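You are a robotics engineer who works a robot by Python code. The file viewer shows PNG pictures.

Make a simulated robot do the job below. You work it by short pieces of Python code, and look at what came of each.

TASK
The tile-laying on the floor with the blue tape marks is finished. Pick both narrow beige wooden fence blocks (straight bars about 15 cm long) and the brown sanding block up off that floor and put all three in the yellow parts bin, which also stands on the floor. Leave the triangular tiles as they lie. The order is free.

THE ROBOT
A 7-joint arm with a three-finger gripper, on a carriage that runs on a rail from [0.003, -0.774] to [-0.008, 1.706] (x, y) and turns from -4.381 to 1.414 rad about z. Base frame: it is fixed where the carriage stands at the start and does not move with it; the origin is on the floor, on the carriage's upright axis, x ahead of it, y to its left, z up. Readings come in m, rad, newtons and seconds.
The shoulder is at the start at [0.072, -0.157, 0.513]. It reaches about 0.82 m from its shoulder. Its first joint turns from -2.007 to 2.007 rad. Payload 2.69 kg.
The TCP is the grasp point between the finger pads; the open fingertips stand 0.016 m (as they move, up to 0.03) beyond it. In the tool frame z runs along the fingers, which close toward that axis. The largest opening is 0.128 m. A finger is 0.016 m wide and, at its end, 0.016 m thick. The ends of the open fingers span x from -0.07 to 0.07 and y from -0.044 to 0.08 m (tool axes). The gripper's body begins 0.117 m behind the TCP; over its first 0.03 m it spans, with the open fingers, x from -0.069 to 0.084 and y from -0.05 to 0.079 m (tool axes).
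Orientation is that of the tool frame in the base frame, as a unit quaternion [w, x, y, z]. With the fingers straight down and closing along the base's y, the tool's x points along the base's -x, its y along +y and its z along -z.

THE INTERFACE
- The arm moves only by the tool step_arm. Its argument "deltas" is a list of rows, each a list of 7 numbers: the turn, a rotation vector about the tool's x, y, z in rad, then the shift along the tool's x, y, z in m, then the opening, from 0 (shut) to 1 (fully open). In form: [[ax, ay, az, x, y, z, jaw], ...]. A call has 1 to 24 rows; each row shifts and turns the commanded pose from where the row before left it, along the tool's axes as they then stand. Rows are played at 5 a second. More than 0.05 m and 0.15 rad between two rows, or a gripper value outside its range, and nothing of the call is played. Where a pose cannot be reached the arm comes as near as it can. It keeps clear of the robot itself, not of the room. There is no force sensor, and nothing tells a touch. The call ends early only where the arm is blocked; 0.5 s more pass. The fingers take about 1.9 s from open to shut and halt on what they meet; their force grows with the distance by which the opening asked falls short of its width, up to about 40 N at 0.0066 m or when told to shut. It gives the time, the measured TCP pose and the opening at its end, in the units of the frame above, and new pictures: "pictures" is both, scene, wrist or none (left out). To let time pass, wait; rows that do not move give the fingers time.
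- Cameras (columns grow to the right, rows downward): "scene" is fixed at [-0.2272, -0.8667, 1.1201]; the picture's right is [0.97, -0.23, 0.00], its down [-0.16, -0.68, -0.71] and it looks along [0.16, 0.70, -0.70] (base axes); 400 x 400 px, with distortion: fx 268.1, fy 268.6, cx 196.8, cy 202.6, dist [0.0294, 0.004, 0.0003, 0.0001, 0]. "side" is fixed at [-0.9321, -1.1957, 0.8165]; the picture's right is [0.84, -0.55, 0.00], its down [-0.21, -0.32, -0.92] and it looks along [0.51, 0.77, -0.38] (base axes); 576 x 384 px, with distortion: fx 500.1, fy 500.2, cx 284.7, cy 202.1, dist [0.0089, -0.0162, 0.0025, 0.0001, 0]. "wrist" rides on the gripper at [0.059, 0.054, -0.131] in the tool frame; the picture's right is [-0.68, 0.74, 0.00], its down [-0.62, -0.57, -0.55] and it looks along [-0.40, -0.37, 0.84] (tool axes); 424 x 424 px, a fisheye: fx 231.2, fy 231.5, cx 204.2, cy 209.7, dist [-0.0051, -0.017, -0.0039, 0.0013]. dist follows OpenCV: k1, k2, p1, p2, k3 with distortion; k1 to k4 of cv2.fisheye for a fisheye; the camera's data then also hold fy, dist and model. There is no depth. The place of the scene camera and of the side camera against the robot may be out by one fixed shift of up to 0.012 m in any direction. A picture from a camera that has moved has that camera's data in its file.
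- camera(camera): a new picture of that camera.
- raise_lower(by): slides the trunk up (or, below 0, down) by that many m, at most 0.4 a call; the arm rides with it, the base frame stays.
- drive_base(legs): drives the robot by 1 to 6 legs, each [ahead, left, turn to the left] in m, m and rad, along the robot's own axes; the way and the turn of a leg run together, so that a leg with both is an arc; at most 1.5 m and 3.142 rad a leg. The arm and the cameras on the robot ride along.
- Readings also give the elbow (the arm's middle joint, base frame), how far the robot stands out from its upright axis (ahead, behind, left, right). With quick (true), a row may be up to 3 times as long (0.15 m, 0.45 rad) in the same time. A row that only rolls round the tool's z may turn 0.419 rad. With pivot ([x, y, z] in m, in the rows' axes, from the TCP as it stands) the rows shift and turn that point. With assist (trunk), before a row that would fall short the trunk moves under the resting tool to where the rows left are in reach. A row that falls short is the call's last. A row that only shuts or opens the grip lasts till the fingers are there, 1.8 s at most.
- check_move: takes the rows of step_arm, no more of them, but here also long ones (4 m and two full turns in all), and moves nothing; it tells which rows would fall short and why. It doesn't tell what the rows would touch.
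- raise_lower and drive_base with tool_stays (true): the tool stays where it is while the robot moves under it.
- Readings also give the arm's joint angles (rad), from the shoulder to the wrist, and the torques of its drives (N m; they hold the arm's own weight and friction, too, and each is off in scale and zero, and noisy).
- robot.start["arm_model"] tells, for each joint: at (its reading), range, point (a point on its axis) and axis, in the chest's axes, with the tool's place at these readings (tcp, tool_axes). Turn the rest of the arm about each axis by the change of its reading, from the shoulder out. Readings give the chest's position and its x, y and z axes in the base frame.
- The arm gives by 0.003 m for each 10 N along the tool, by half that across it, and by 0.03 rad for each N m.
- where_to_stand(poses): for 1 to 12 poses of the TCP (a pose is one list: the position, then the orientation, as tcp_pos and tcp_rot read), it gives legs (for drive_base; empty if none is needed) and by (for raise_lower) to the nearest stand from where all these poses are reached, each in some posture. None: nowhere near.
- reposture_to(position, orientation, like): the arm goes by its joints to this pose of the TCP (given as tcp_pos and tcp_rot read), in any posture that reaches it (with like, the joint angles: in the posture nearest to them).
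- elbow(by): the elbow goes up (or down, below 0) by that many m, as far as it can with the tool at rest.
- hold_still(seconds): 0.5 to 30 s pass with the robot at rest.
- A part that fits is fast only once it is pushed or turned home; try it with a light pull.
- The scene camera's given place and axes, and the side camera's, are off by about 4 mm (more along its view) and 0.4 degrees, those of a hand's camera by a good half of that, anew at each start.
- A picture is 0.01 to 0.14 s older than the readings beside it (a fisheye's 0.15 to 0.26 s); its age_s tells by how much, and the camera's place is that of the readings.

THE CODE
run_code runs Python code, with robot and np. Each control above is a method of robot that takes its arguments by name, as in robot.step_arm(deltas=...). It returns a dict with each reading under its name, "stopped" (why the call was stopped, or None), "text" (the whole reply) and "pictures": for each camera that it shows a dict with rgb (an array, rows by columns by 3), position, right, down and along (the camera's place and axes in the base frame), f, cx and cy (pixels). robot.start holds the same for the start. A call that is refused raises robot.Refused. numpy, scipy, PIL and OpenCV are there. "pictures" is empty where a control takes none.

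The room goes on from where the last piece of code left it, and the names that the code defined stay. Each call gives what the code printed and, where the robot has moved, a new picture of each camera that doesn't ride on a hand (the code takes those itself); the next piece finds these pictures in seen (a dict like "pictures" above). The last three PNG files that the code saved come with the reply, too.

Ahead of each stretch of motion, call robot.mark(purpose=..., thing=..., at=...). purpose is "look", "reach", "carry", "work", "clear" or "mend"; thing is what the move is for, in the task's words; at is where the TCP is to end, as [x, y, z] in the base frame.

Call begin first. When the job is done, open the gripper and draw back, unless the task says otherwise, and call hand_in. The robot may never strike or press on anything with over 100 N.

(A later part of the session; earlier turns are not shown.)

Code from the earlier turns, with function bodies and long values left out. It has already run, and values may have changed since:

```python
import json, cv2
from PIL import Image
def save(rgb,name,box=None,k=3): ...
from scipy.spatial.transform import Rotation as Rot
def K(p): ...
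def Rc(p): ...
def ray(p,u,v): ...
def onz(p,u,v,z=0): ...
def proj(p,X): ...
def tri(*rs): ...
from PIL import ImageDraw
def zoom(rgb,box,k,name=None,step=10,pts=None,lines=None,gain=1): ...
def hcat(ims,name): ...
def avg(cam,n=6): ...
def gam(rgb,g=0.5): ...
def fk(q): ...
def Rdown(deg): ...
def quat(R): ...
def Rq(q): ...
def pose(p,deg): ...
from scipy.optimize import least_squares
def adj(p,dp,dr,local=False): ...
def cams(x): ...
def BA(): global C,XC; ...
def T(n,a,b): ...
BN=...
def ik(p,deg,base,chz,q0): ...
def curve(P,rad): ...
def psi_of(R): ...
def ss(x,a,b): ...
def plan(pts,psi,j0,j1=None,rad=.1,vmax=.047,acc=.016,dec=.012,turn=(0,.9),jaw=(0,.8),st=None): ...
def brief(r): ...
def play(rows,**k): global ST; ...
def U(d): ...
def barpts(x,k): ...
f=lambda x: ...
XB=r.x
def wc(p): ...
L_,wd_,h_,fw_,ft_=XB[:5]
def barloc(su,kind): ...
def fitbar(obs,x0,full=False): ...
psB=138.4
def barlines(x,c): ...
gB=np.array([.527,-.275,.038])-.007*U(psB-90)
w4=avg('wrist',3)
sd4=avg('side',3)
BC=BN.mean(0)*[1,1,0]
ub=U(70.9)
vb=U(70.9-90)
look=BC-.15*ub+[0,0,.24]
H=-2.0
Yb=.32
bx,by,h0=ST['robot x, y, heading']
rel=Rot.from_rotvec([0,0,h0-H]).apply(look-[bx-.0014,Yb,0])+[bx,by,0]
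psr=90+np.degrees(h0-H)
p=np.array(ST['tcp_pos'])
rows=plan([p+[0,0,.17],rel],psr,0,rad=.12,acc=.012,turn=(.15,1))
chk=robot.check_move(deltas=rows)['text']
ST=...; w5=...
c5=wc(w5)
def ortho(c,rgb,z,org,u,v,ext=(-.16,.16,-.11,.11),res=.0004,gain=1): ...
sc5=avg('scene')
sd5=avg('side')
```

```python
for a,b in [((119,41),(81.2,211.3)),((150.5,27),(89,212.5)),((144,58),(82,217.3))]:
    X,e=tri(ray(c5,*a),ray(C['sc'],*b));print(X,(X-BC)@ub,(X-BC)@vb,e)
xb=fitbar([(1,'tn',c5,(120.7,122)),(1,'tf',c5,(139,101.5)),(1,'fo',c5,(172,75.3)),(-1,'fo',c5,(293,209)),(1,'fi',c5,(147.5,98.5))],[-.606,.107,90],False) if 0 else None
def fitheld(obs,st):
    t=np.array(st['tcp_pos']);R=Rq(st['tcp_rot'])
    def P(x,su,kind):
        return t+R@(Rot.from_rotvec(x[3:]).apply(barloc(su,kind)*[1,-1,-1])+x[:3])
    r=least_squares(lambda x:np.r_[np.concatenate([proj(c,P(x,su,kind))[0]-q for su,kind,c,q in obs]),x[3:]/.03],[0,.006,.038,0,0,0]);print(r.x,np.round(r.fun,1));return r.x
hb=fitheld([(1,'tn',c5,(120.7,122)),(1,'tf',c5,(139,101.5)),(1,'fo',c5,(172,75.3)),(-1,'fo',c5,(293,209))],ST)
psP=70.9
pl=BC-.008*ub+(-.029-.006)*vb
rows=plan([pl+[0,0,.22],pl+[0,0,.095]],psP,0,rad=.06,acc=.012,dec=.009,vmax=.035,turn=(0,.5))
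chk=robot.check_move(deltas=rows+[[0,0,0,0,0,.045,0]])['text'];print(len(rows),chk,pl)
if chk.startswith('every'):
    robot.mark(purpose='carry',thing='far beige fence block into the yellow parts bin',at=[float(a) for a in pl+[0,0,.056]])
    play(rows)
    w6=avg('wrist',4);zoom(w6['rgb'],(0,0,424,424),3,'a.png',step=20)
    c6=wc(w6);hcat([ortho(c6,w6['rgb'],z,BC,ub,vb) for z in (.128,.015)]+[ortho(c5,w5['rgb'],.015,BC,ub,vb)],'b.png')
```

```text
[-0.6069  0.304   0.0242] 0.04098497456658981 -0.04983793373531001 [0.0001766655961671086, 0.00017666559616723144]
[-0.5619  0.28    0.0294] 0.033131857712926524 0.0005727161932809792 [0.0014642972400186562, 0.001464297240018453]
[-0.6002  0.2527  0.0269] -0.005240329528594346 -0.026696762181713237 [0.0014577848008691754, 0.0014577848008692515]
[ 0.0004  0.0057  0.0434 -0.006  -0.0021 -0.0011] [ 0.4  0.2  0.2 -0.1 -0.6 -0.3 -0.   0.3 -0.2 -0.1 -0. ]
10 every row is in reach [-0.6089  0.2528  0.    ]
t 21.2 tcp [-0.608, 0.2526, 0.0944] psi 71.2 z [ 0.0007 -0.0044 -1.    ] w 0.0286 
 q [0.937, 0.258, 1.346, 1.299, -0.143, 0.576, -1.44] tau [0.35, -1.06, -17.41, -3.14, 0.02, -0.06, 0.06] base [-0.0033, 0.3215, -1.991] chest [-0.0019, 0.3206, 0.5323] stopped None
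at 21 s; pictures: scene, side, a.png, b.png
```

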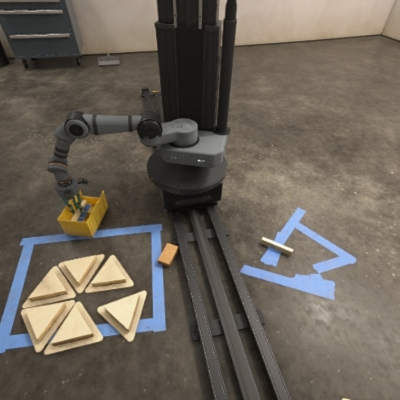

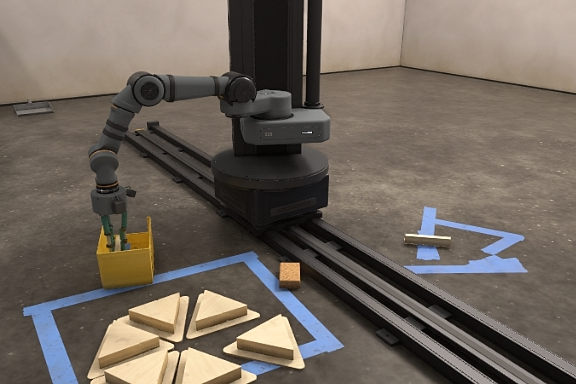

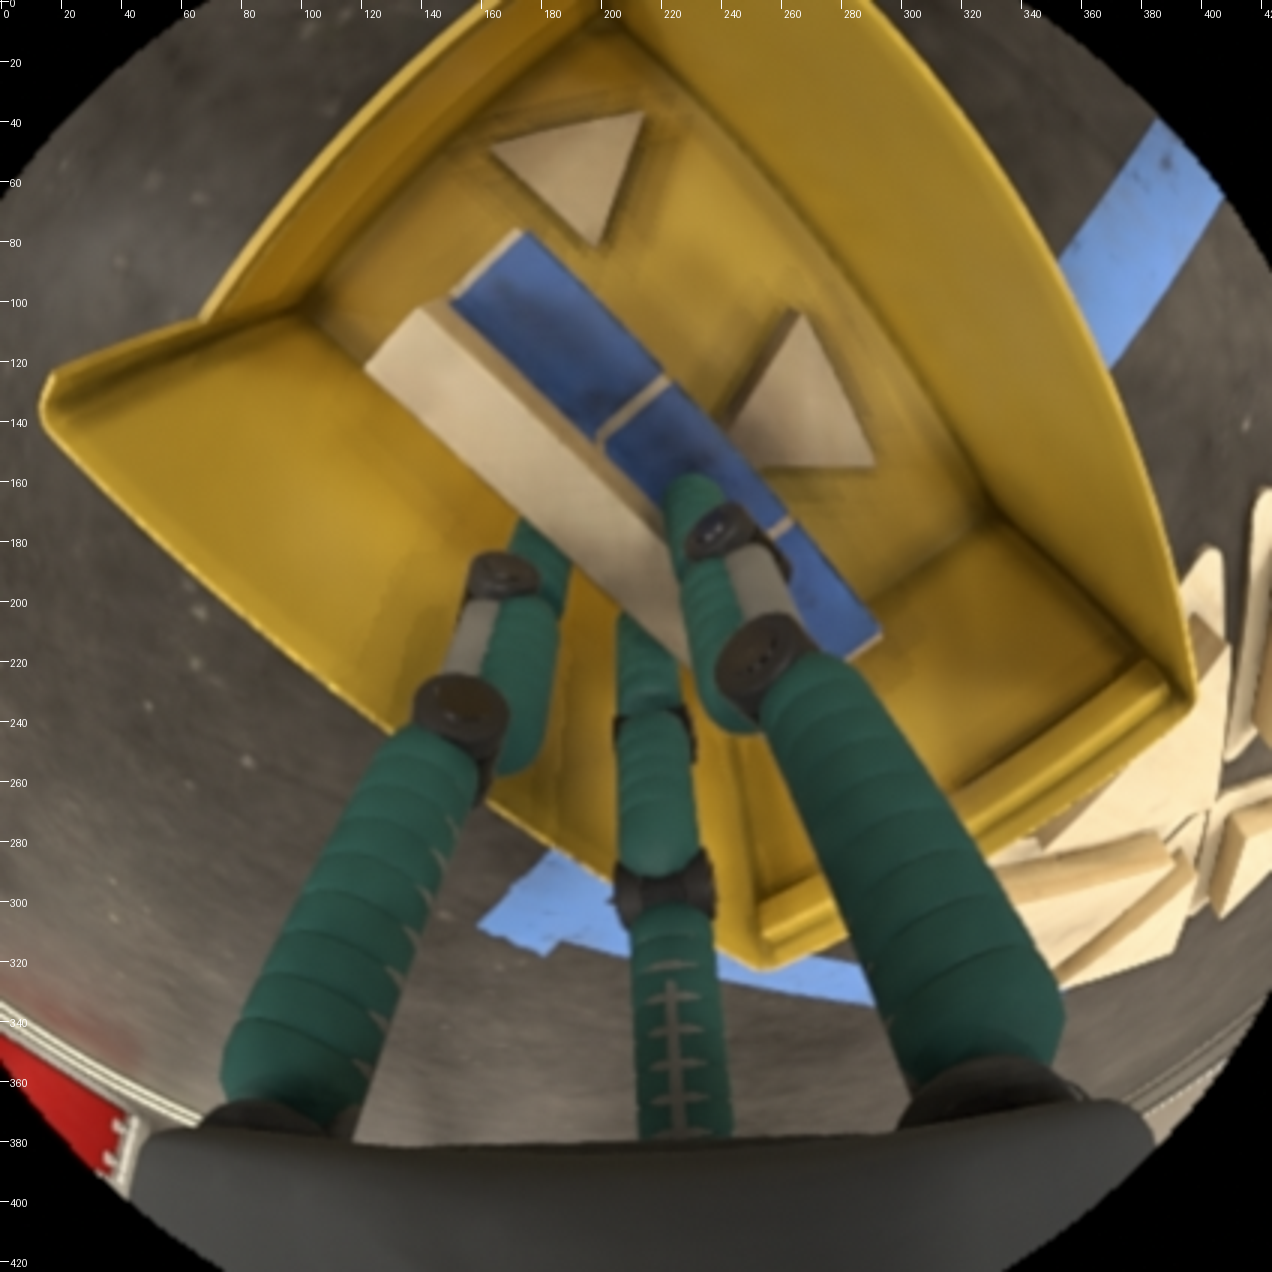

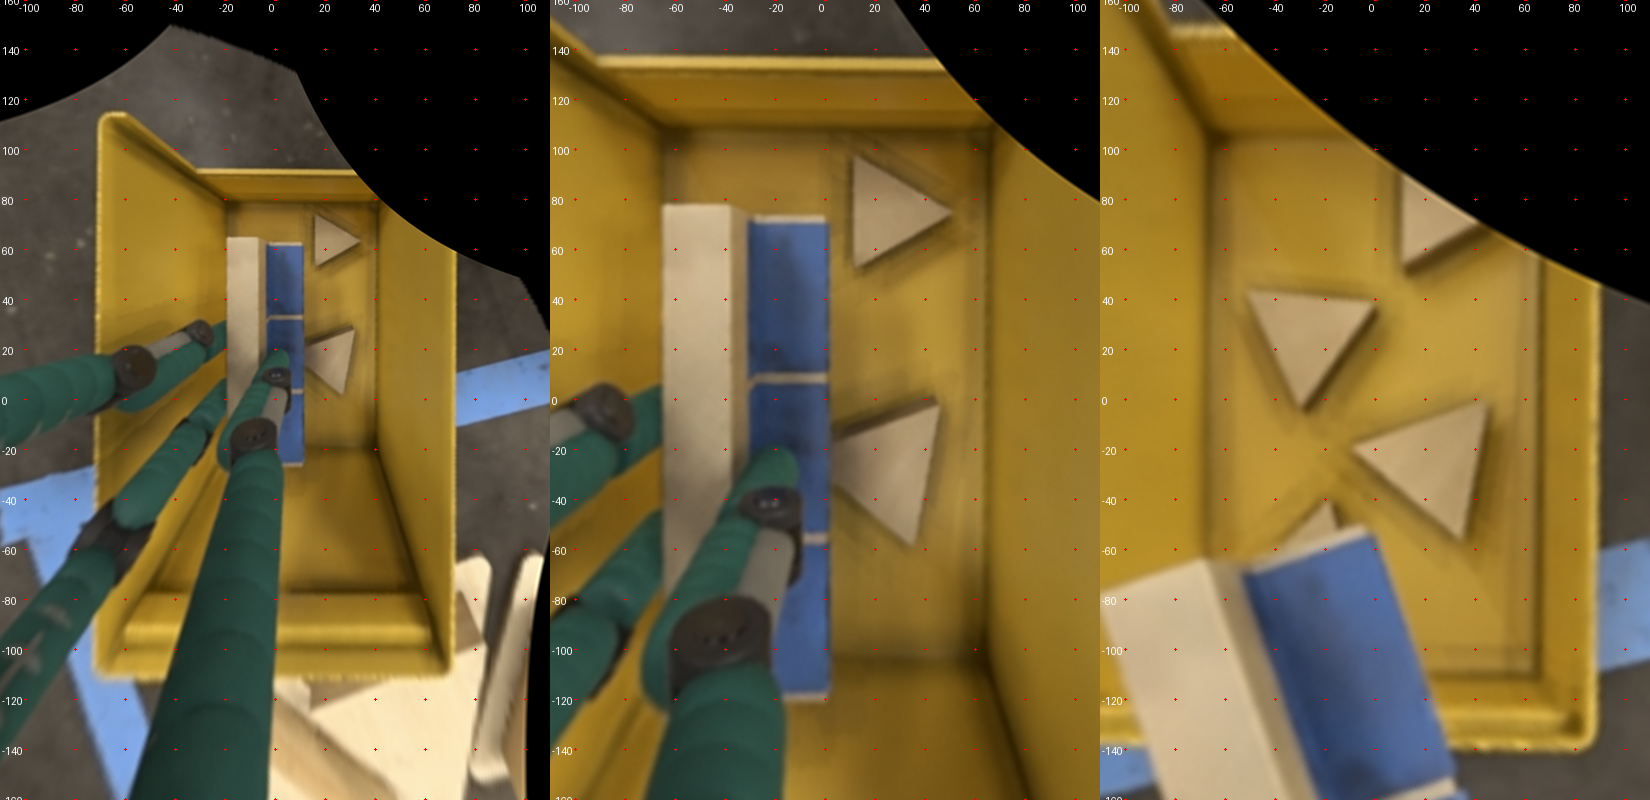

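```python
tg=pl+[0,0,.0595]
robot.mark(purpose='carry',thing='far beige fence block into the yellow parts bin',at=[float(a) for a in tg])
ok=play(plan([tg],psP,0,acc=.011,dec=.005))
if ok:
    robot.mark(purpose='clear',thing='far beige fence block',at=[float(a) for a in tg+[0,0,.16]])
    play([[0,0,0,0,0,0,.39]])
w7=avg('wrist',3);zoom(w7['rgb'],(0,0,424,424),3,'a.png',step=20)
sc7=avg('scene');sd7=avg('side')
hcat([zoom(sc7['rgb'],(250,225,305,270),12,step=5),zoom(sd7['rgb'],(395,220,460,260),12,step=5)],'b.png')
```

```text
t 22.4 tcp [-0.6102, 0.2519, 0.062] psi 70.8 z [ 0.0039 -0.0021 -1.    ] w 0.0286 
 q [0.953, 0.237, 1.461, 1.18, -0.145, 0.583, -1.428] tau [0.62, -1.46, -15.81, -2.87, 0.14, -0.35, 0.13] base [-0.0033, 0.3215, -1.991] chest [-0.0016, 0.3206, 0.5324] stopped None
t 23.1 tcp [-0.6099, 0.2523, 0.0594] psi 70.8 z [ 0.0065  0.0046 -1.    ] w 0.0499 
 q [0.949, 0.236, 1.47, 1.171, -0.162, 0.586, -1.41] tau [-0.04, -0.9, -17.54, -3.06, -0.12, -0.03, 0.13] base [-0.0033, 0.3215, -1.991] chest [-0.0018, 0.3206, 0.5323] stopped None
at 23 s; pictures: scene, side, a.png, b.png
```

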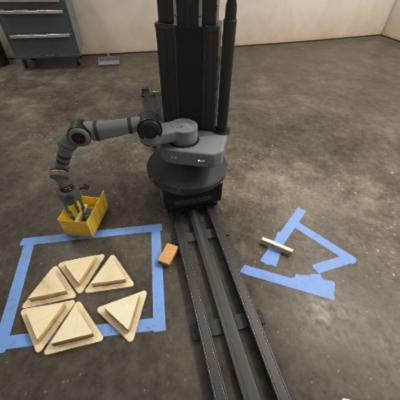

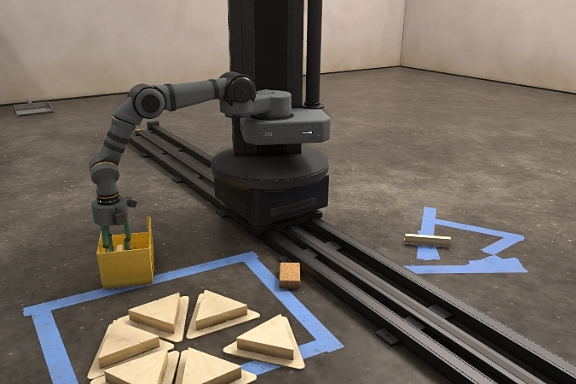

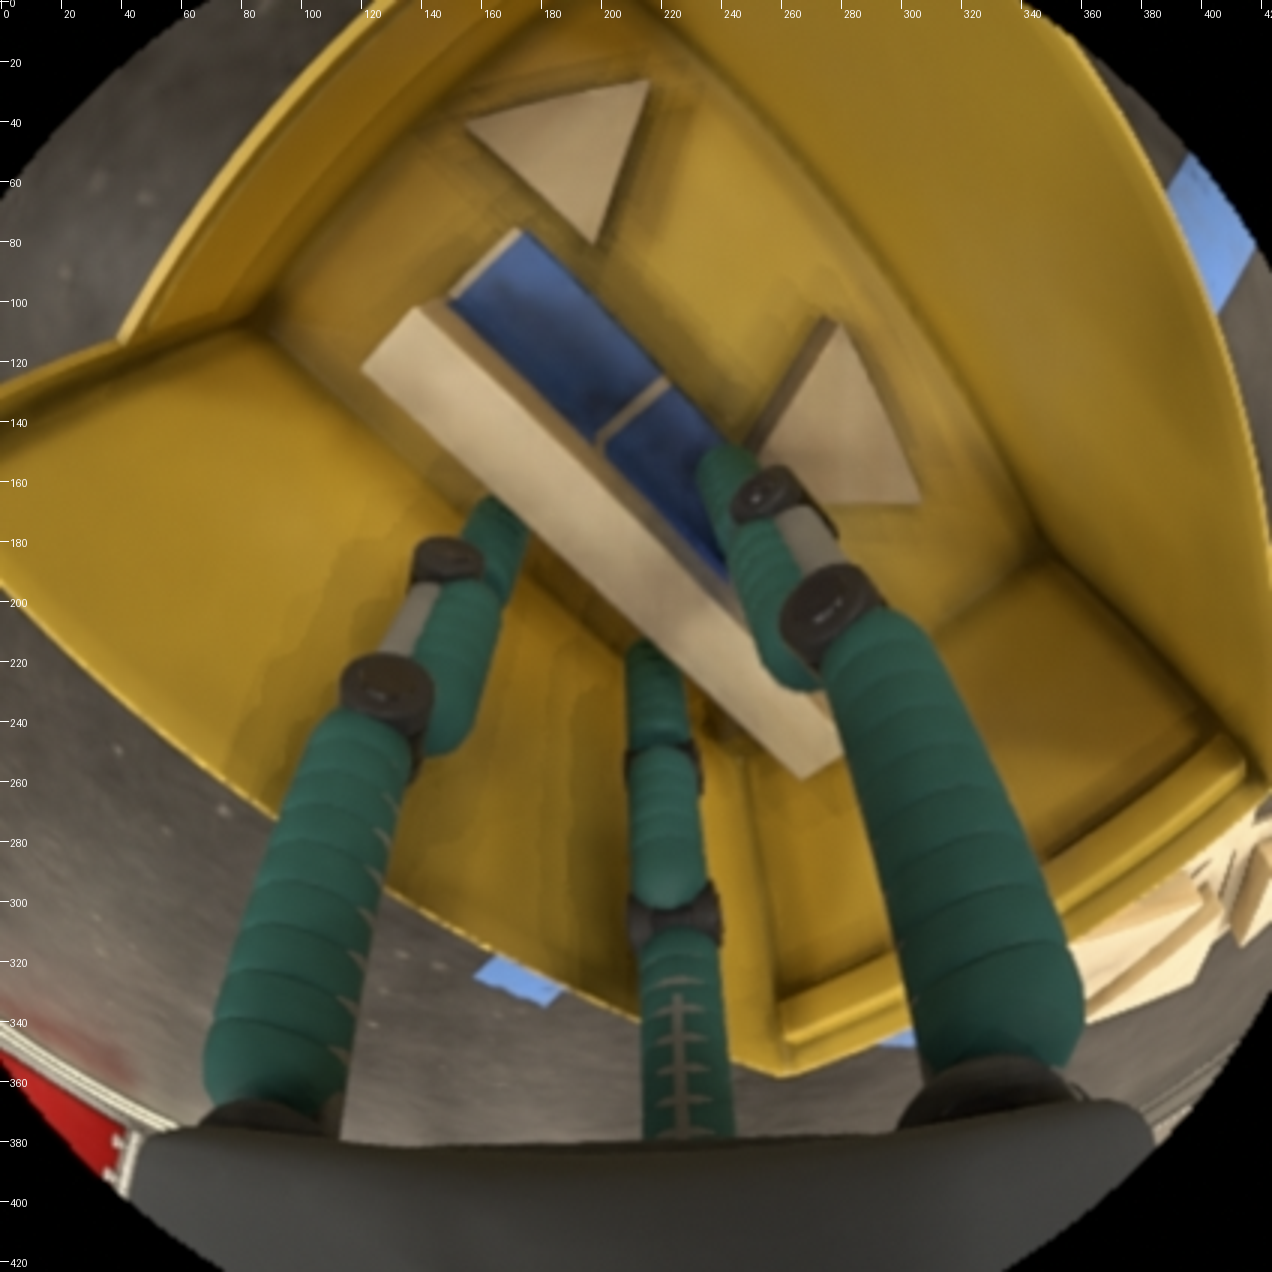

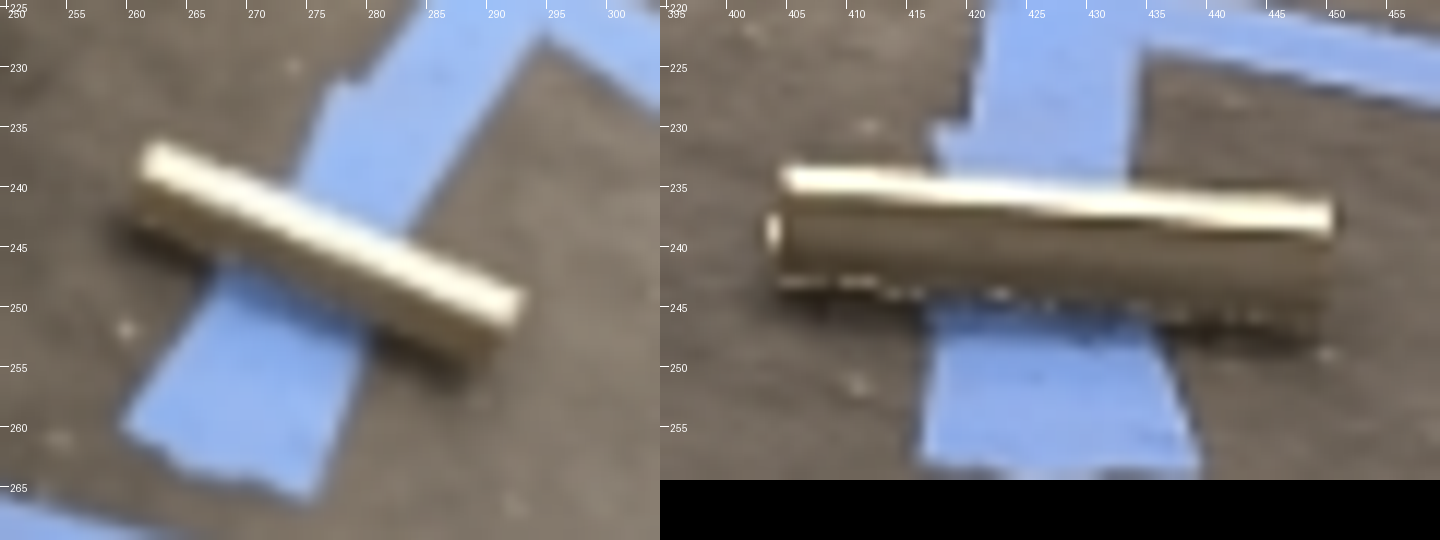

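```python
psA=137.3;gA=np.r_[XB[5:7],.038]-.008*U(psA-90)
p=np.array(ST['tcp_pos'])
rows=plan([[p[0],p[1],.24],[-.37,-.09,.23],[0,-.21,.21],gA+[0,0,.15],gA+[0,0,.062]],psA,.39,.68,rad=[.075,.2,.2,.07],vmax=.07,acc=.018,dec=.014,turn=(.14,.9),jaw=(.2,.7))
chk=robot.check_move(deltas=rows)['text'];print(len(rows),chk,max(np.linalg.norm(r[3:6]) for r in rows))
print(np.round(np.array(rows)[:6],3))
```

```text
23 every row is in reach 0.0695933960748574
[[ 0.     0.     0.     0.     0.    -0.018  0.39 ]
 [ 0.     0.     0.     0.     0.    -0.036  0.39 ]
 [ 0.     0.     0.     0.     0.    -0.054  0.39 ]
 [ 0.     0.     0.    -0.016  0.022 -0.061  0.39 ]
 [ 0.    -0.    -0.01  -0.039  0.055 -0.01   0.39 ]
 [ 0.    -0.    -0.037 -0.041  0.056  0.002  0.394]]
at 23 s; pictures: scene, side
```

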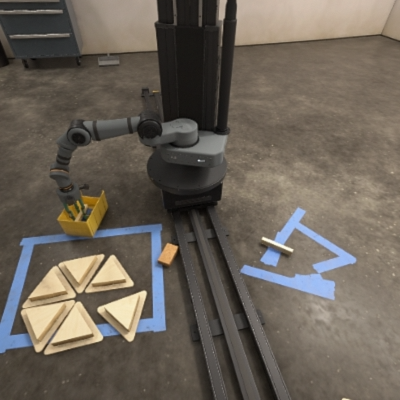

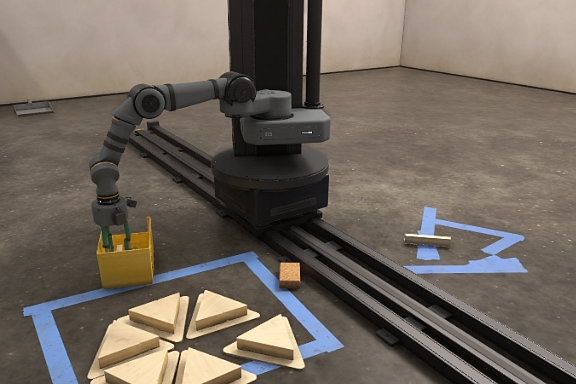

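```python
robot.mark(purpose='reach',thing='near beige fence block',at=[float(a) for a in gA])
play(rows,quick=True)
w8=avg('wrist',4);c8=wc(w8)
zoom(w8['rgb'],(90,50,330,290),5,'a.png',lines=barlines([XB[5],XB[6],137.3],c8))
sc8=avg('scene');zoom(sc8['rgb'],(50,180,115,245),12,'b.png',step=5)
```

```text
t 28.2 tcp [0.3534, -0.1608, 0.0952] psi 136.9 z [-0.0071 -0.0015 -1.    ] w 0.0878 
 q [-0.96, -0.262, 1.325, 1.37, -0.143, 0.524, -0.143] tau [0.83, -1.72, -16.84, -2.99, 0.06, -0.05, 0.12] base [-0.0033, 0.3215, -1.991] chest [-0.0018, 0.3206, 0.5323] stopped None
at 28 s; pictures: scene, side, a.png, b.png
```

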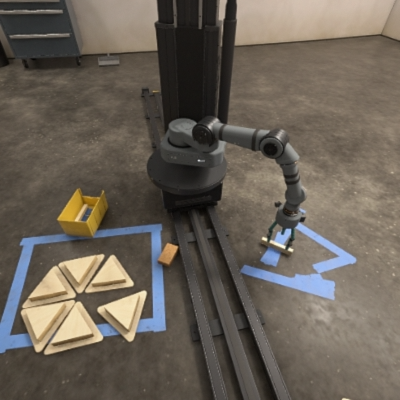

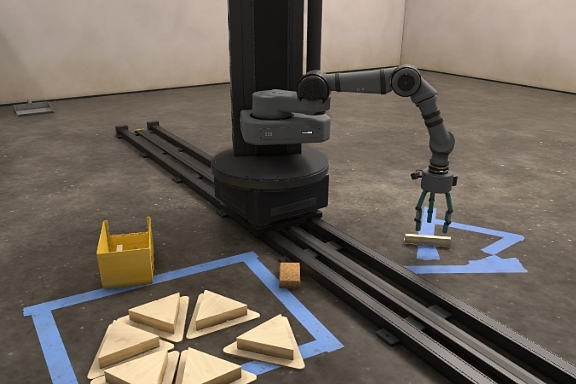

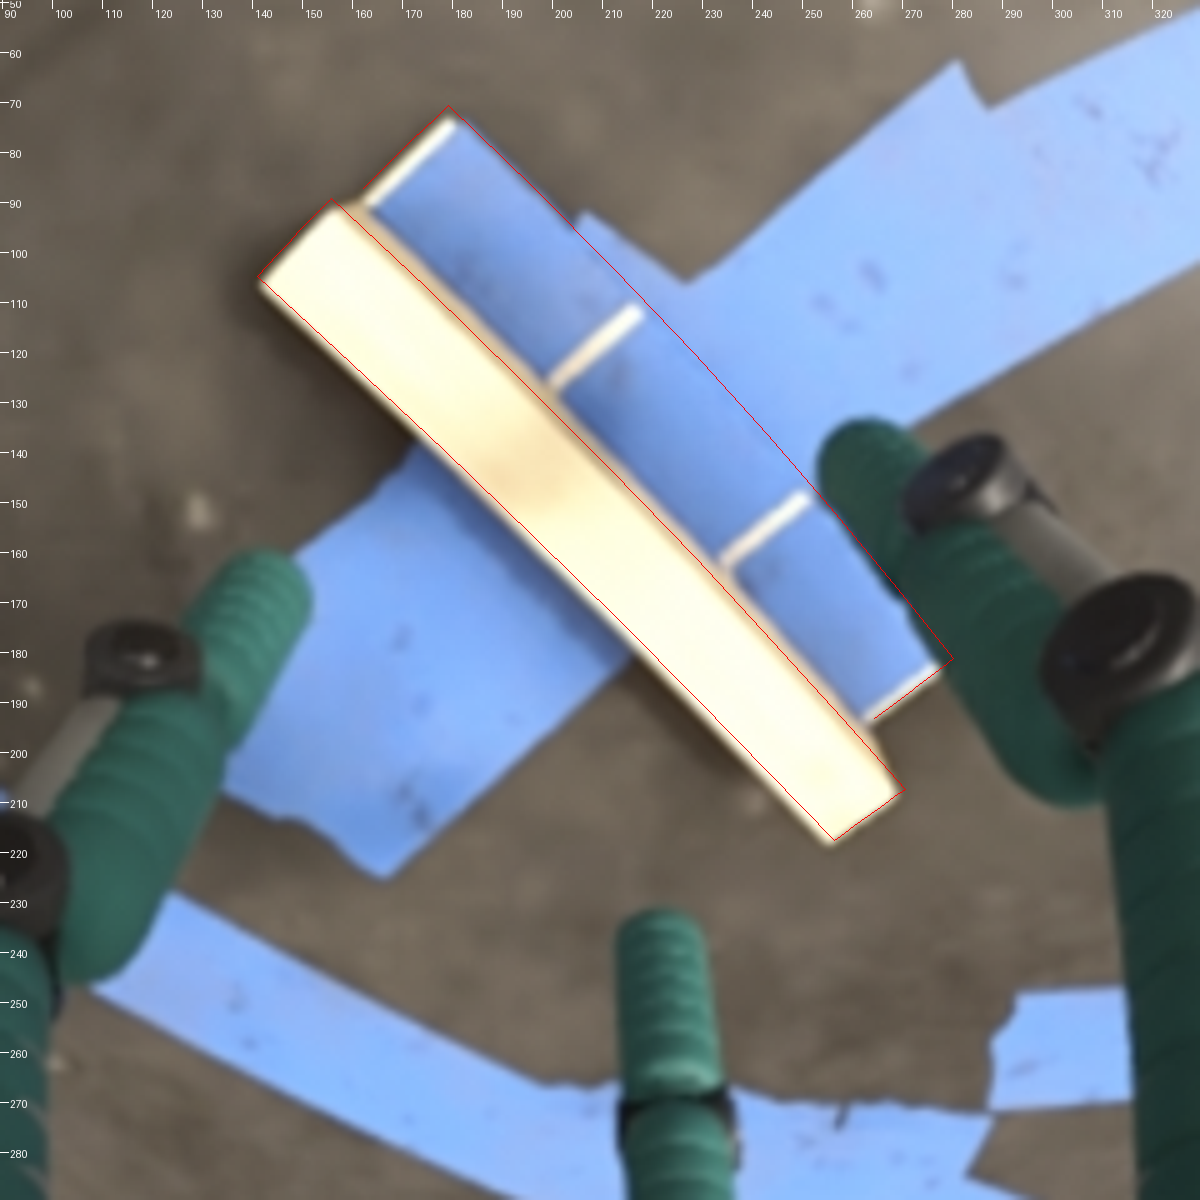

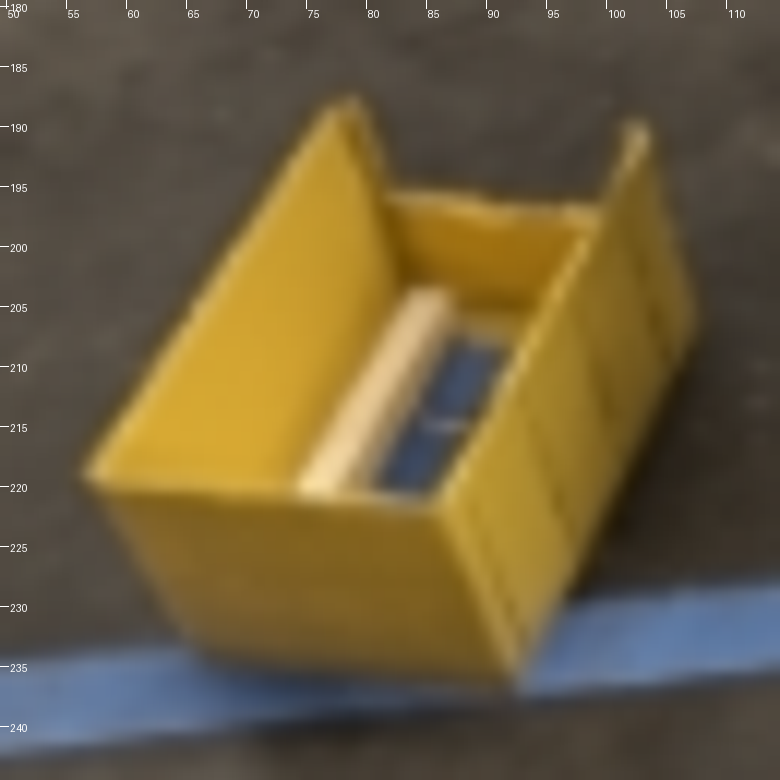

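```python
gA=np.r_[XB[5:7]+[-.0005,-.0005],.038]-.007*U(psA-90)
robot.mark(purpose='reach',thing='near beige fence block',at=[float(a) for a in gA])
rows=plan([gA],psA,.68,acc=.012,dec=.007)
ok=play(rows)
w9=robot.camera(camera='wrist')['pictures']['wrist'];c9=wc(w9)
# close only if the bar's bright top is still where expected
q=proj(c9,[np.r_[XB[5:7],h_]+a*U(psA) for a in (.06,.04,.02,0)]).round().astype(int);val=[w9['rgb'][b,a].astype(int) for a,b in q];print(val)
if ok and abs(ST['tcp_pos'][2]-.038)<.003 and min(v[0] for v in val)>170:
    play([[0,0,0,0,0,0,0]])
w10=avg('wrist',3)
hcat([zoom(w9['rgb'],(60,40,360,340),3,step=20,lines=barlines([XB[5],XB[6],137.3],c9)),zoom(w10['rgb'],(60,40,360,340),3,step=20)],'a.png')
```

```text
t 29.5 tcp [0.3525, -0.1605, 0.0382] psi 137.4 z [ 0.0019 -0.0007 -1.    ] w 0.0872 
 q [-0.969, -0.244, 1.508, 1.213, -0.124, 0.489, -0.159] tau [0.81, -1.49, -17.17, -2.75, 0.09, -0.09, 0.11] base [-0.0033, 0.3215, -1.991] chest [-0.0018, 0.3206, 0.5323] stopped None
[array([253, 249, 217]), array([255, 248, 214]), array([238, 216, 172]), array([254, 246, 207])]
t 31.1 tcp [0.3525, -0.1603, 0.0384] psi 137.4 z [ 0.0019 -0.0007 -1.    ] w 0.0286 
 q [-0.969, -0.244, 1.506, 1.215, -0.122, 0.487, -0.161] tau [0.76, -1.11, -16.89, -3.06, -0.06, -0.01, 0.07] base [-0.0033, 0.3215, -1.991] chest [-0.0018, 0.3206, 0.5323] stopped None
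at 31 s; pictures: scene, side, a.png
```

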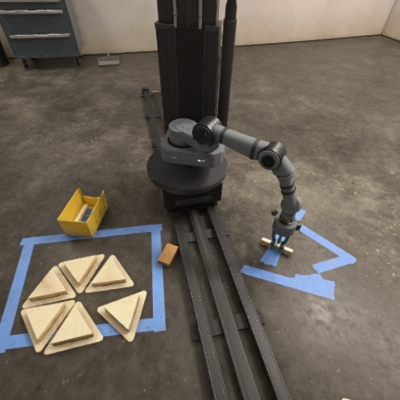

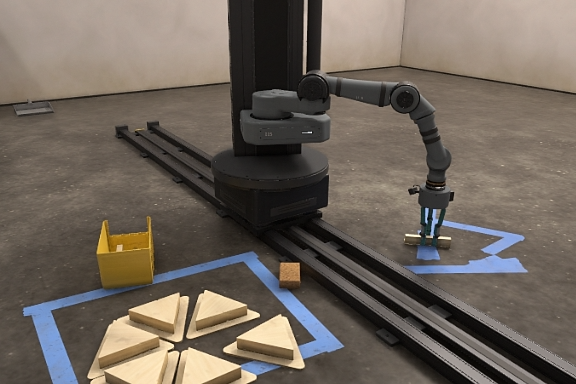

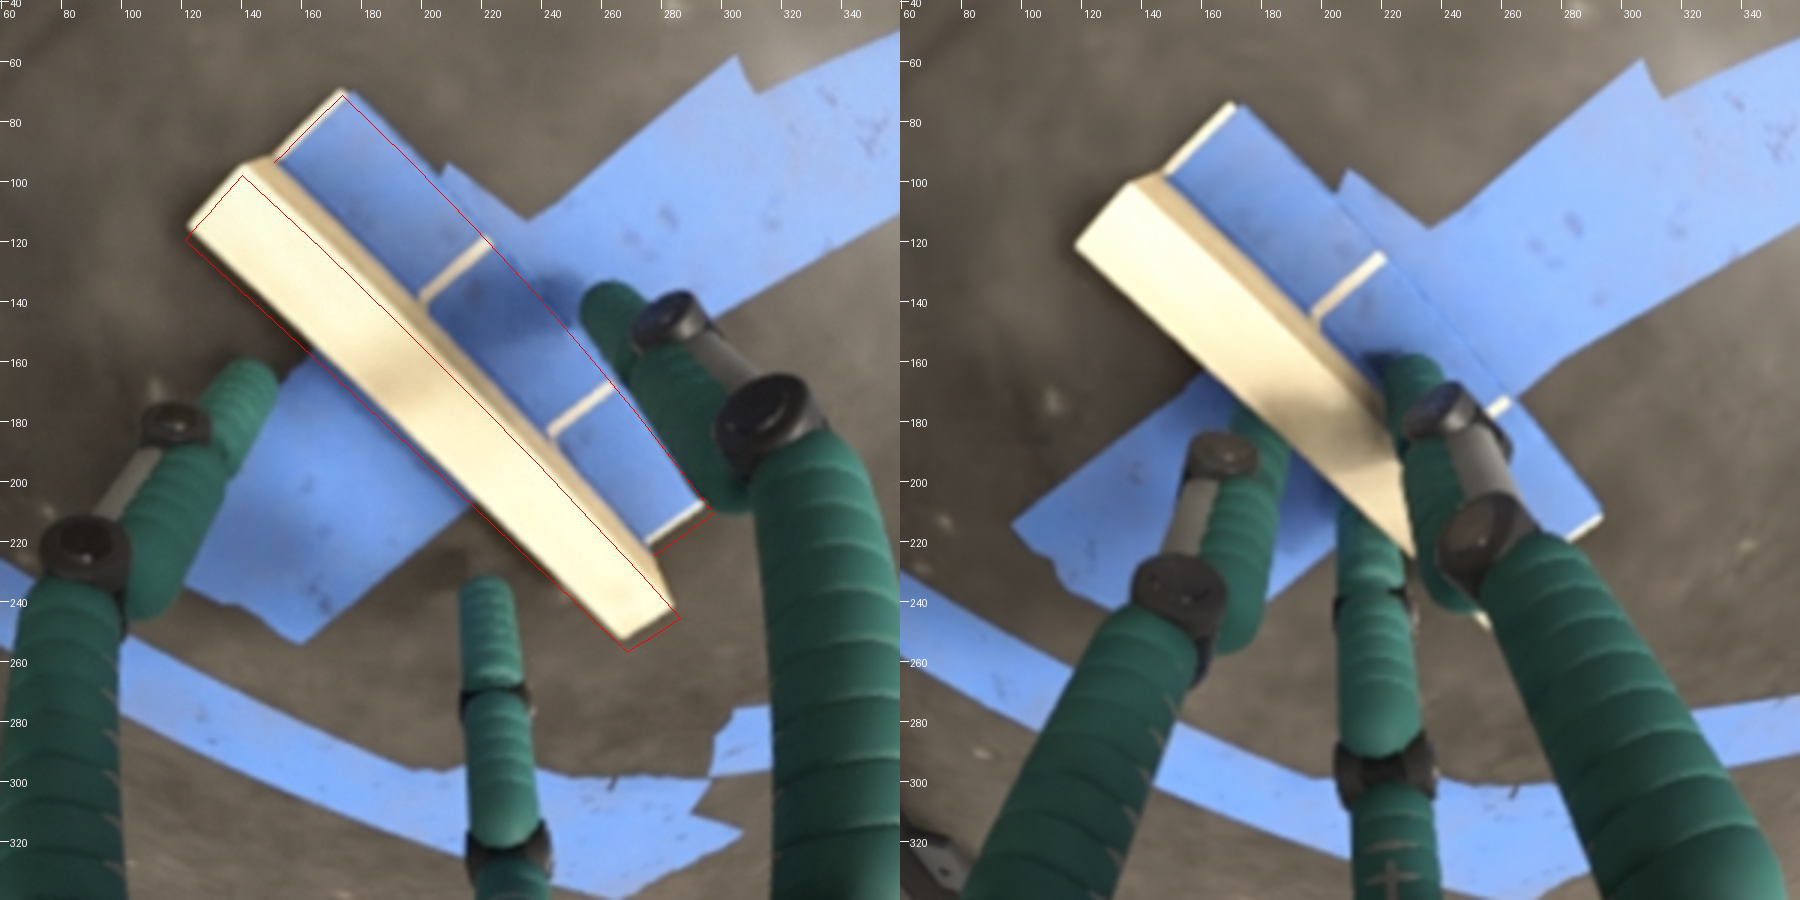

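```python
pl2=BC+.006*ub+.014*vb
p=np.array(ST['tcp_pos'])
rows=plan([[p[0],p[1],.17],[0,-.21,.22],[-.36,-.08,.235],pl2+[0,0,.24],pl2+[0,0,.19]],psP,0,rad=[.09,.2,.2,.05],vmax=.066,acc=.017,dec=.014,turn=(.08,.88))
chk=robot.check_move(deltas=rows)['text'];print(len(rows),chk,max(np.linalg.norm(r[3:6]) for r in rows))
if chk.startswith('every') and len(rows)<=24:
    robot.mark(purpose='carry',thing='near beige fence block into the yellow parts bin',at=[float(a) for a in pl2+[0,0,.0615]])
    play(rows,quick=True)
    w11=avg('wrist',4);c11=wc(w11);zoom(w11['rgb'],(0,0,424,424),3,'a.png',step=20)
    hcat([ortho(c11,w11['rgb'],z,BC,ub,vb) for z in (.122,.056,.0235)],'b.png')
    p=np.array(ST['tcp_pos']);print((p-BC)@ub,(p-BC)@vb)
```

```text
23 every row is in reach 0.06298068852156798
t 36.2 tcp [-0.5585, 0.2502, 0.1909] psi 70.9 z [-0.0028  0.0005 -1.    ] w 0.0286 
 q [0.918, 0.281, 0.949, 1.78, -0.122, 0.473, -1.407] tau [0.26, -0.93, -15.71, -2.73, -0.05, -0.1, 0.13] base [-0.0034, 0.3215, -1.991] chest [-0.0009, 0.3203, 0.5321] stopped None
0.006032037998340404 0.01352600014159668
at 36 s; pictures: scene, side, a.png, b.png
```

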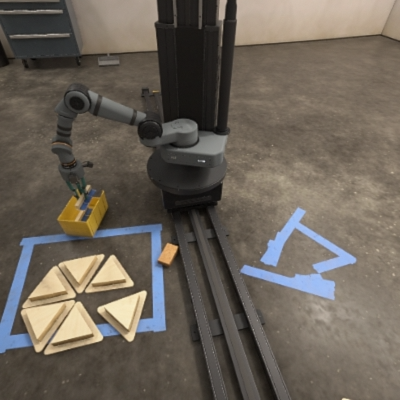

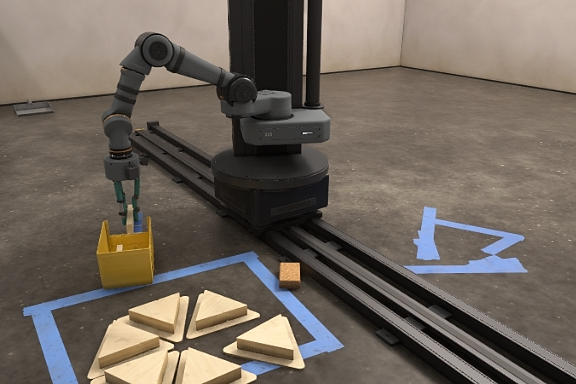

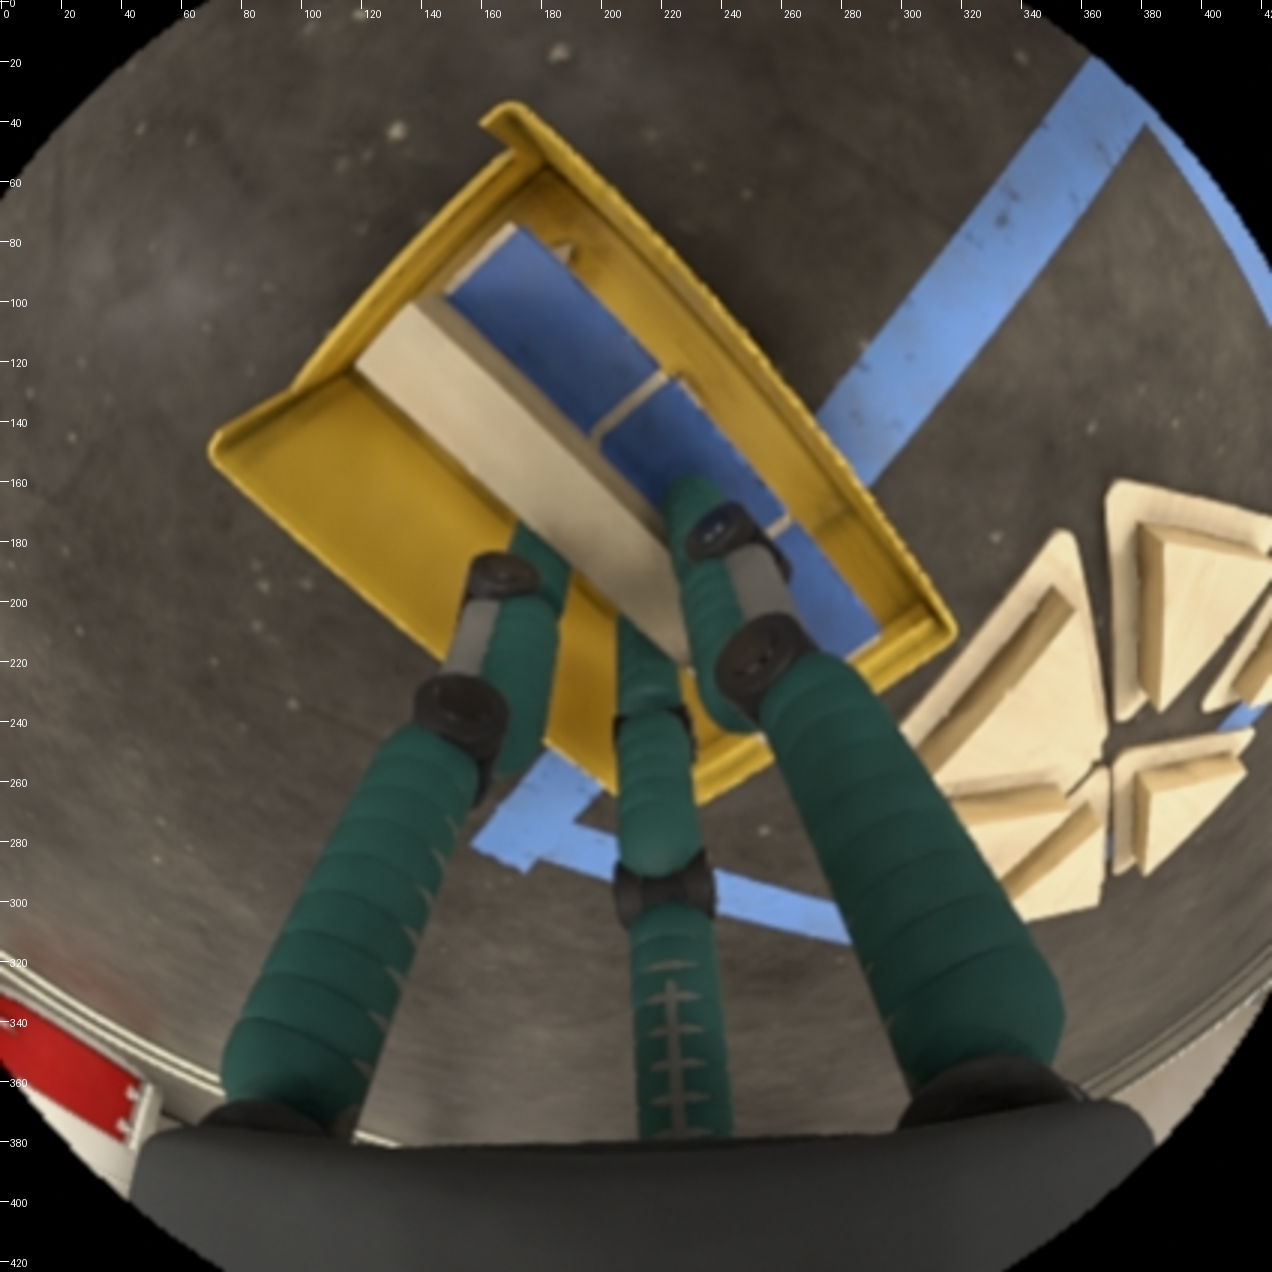

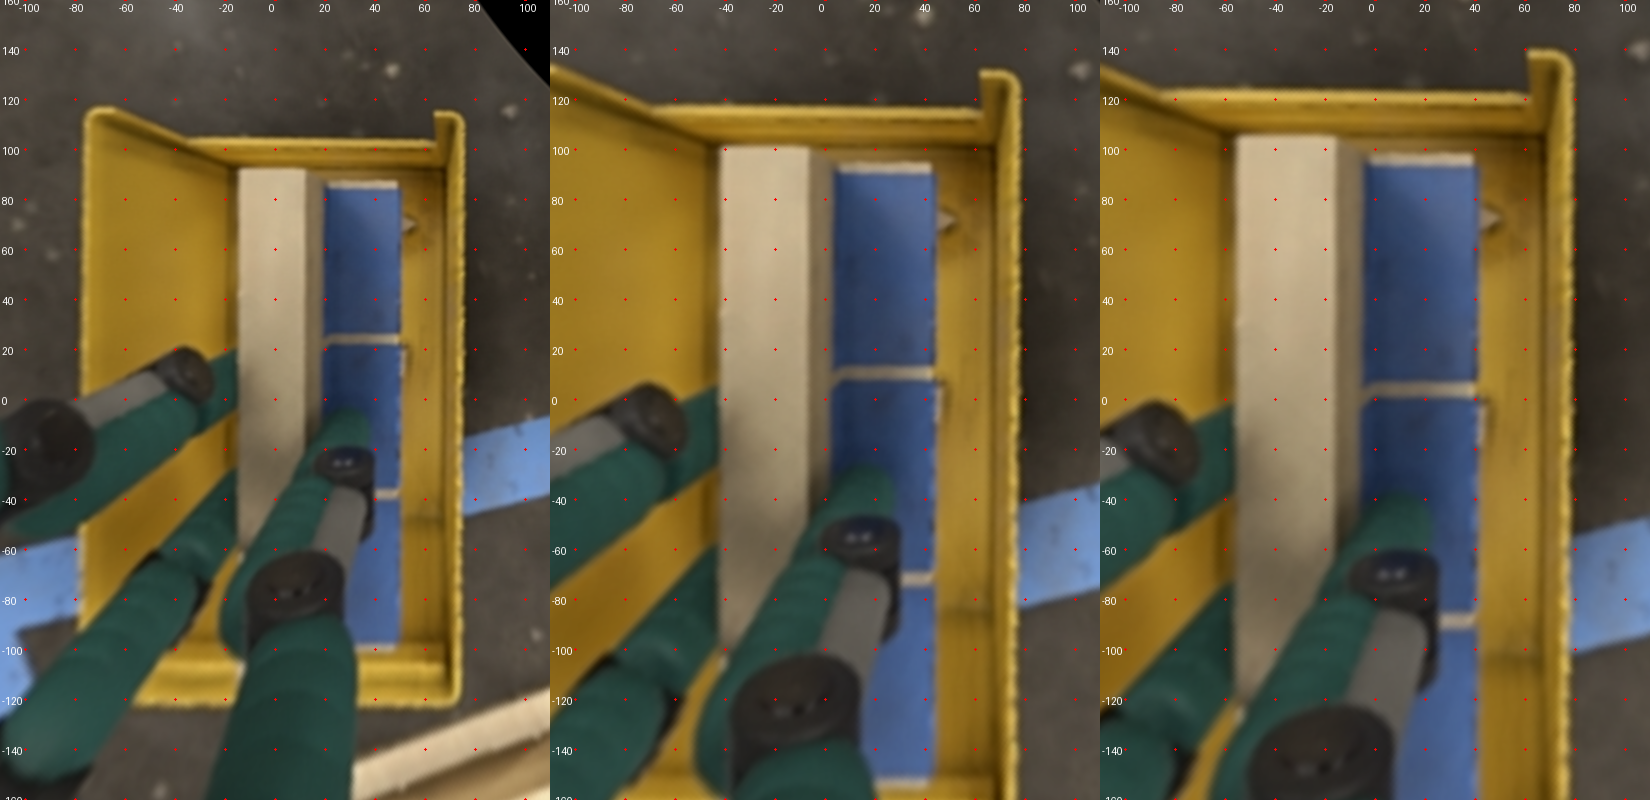

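```python
tg=pl2+[0,0,.0612]
robot.mark(purpose='carry',thing='near beige fence block into the yellow parts bin',at=[float(a) for a in tg])
ok=play(plan([tg],psP,0,acc=.013,dec=.006,vmax=.03))
if ok:
    robot.mark(purpose='clear',thing='near beige fence block',at=[float(a) for a in tg+[0,0,.16]])
    play([[0,0,0,0,0,0,.37]])
w12=avg('wrist',3);c12=wc(w12);zoom(w12['rgb'],(0,0,424,424),3,'a.png',step=20)
hcat([ortho(c12,w12['rgb'],z,BC,ub,vb) for z in (.056,.0235)],'b.png')
sc12=avg('scene');sd12=avg('side')
KC=np.array([-.18,-.085,0]);uk=U(56.4);vk=U(56.4-90)
hcat([ortho(C['sc'],sc12['rgb'],.028,KC,uk,vk,ext=(-.12,.12,-.12,.12),gain=1.3),ortho(C['sd'],sd12['rgb'],.028,KC,uk,vk,ext=(-.12,.12,-.12,.12),gain=1.3)],'c.png')
```

```text
t 38.0 tcp [-0.5574, 0.2494, 0.0614] psi 71.0 z [ 0.  0. -1.] w 0.0286 
 q [0.925, 0.272, 1.356, 1.538, -0.075, 0.284, -1.356] tau [0.85, -1.11, -15.84, -2.22, 0.05, -0.04, 0.05] base [-0.0033, 0.3215, -1.991] chest [-0.0009, 0.3203, 0.5321] stopped None
t 38.8 tcp [-0.5574, 0.2495, 0.0613] psi 70.9 z [-0.0012  0.0016 -1.    ] w 0.0473 
 q [0.925, 0.272, 1.358, 1.538, -0.075, 0.284, -1.354] tau [0.46, -1.16, -16.0, -1.97, -0.03, 0.02, 0.09] base [-0.0033, 0.3215, -1.991] chest [-0.0008, 0.3203, 0.5321] stopped None
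at 39 s; pictures: scene, side, a.png, b.png, c.png
```

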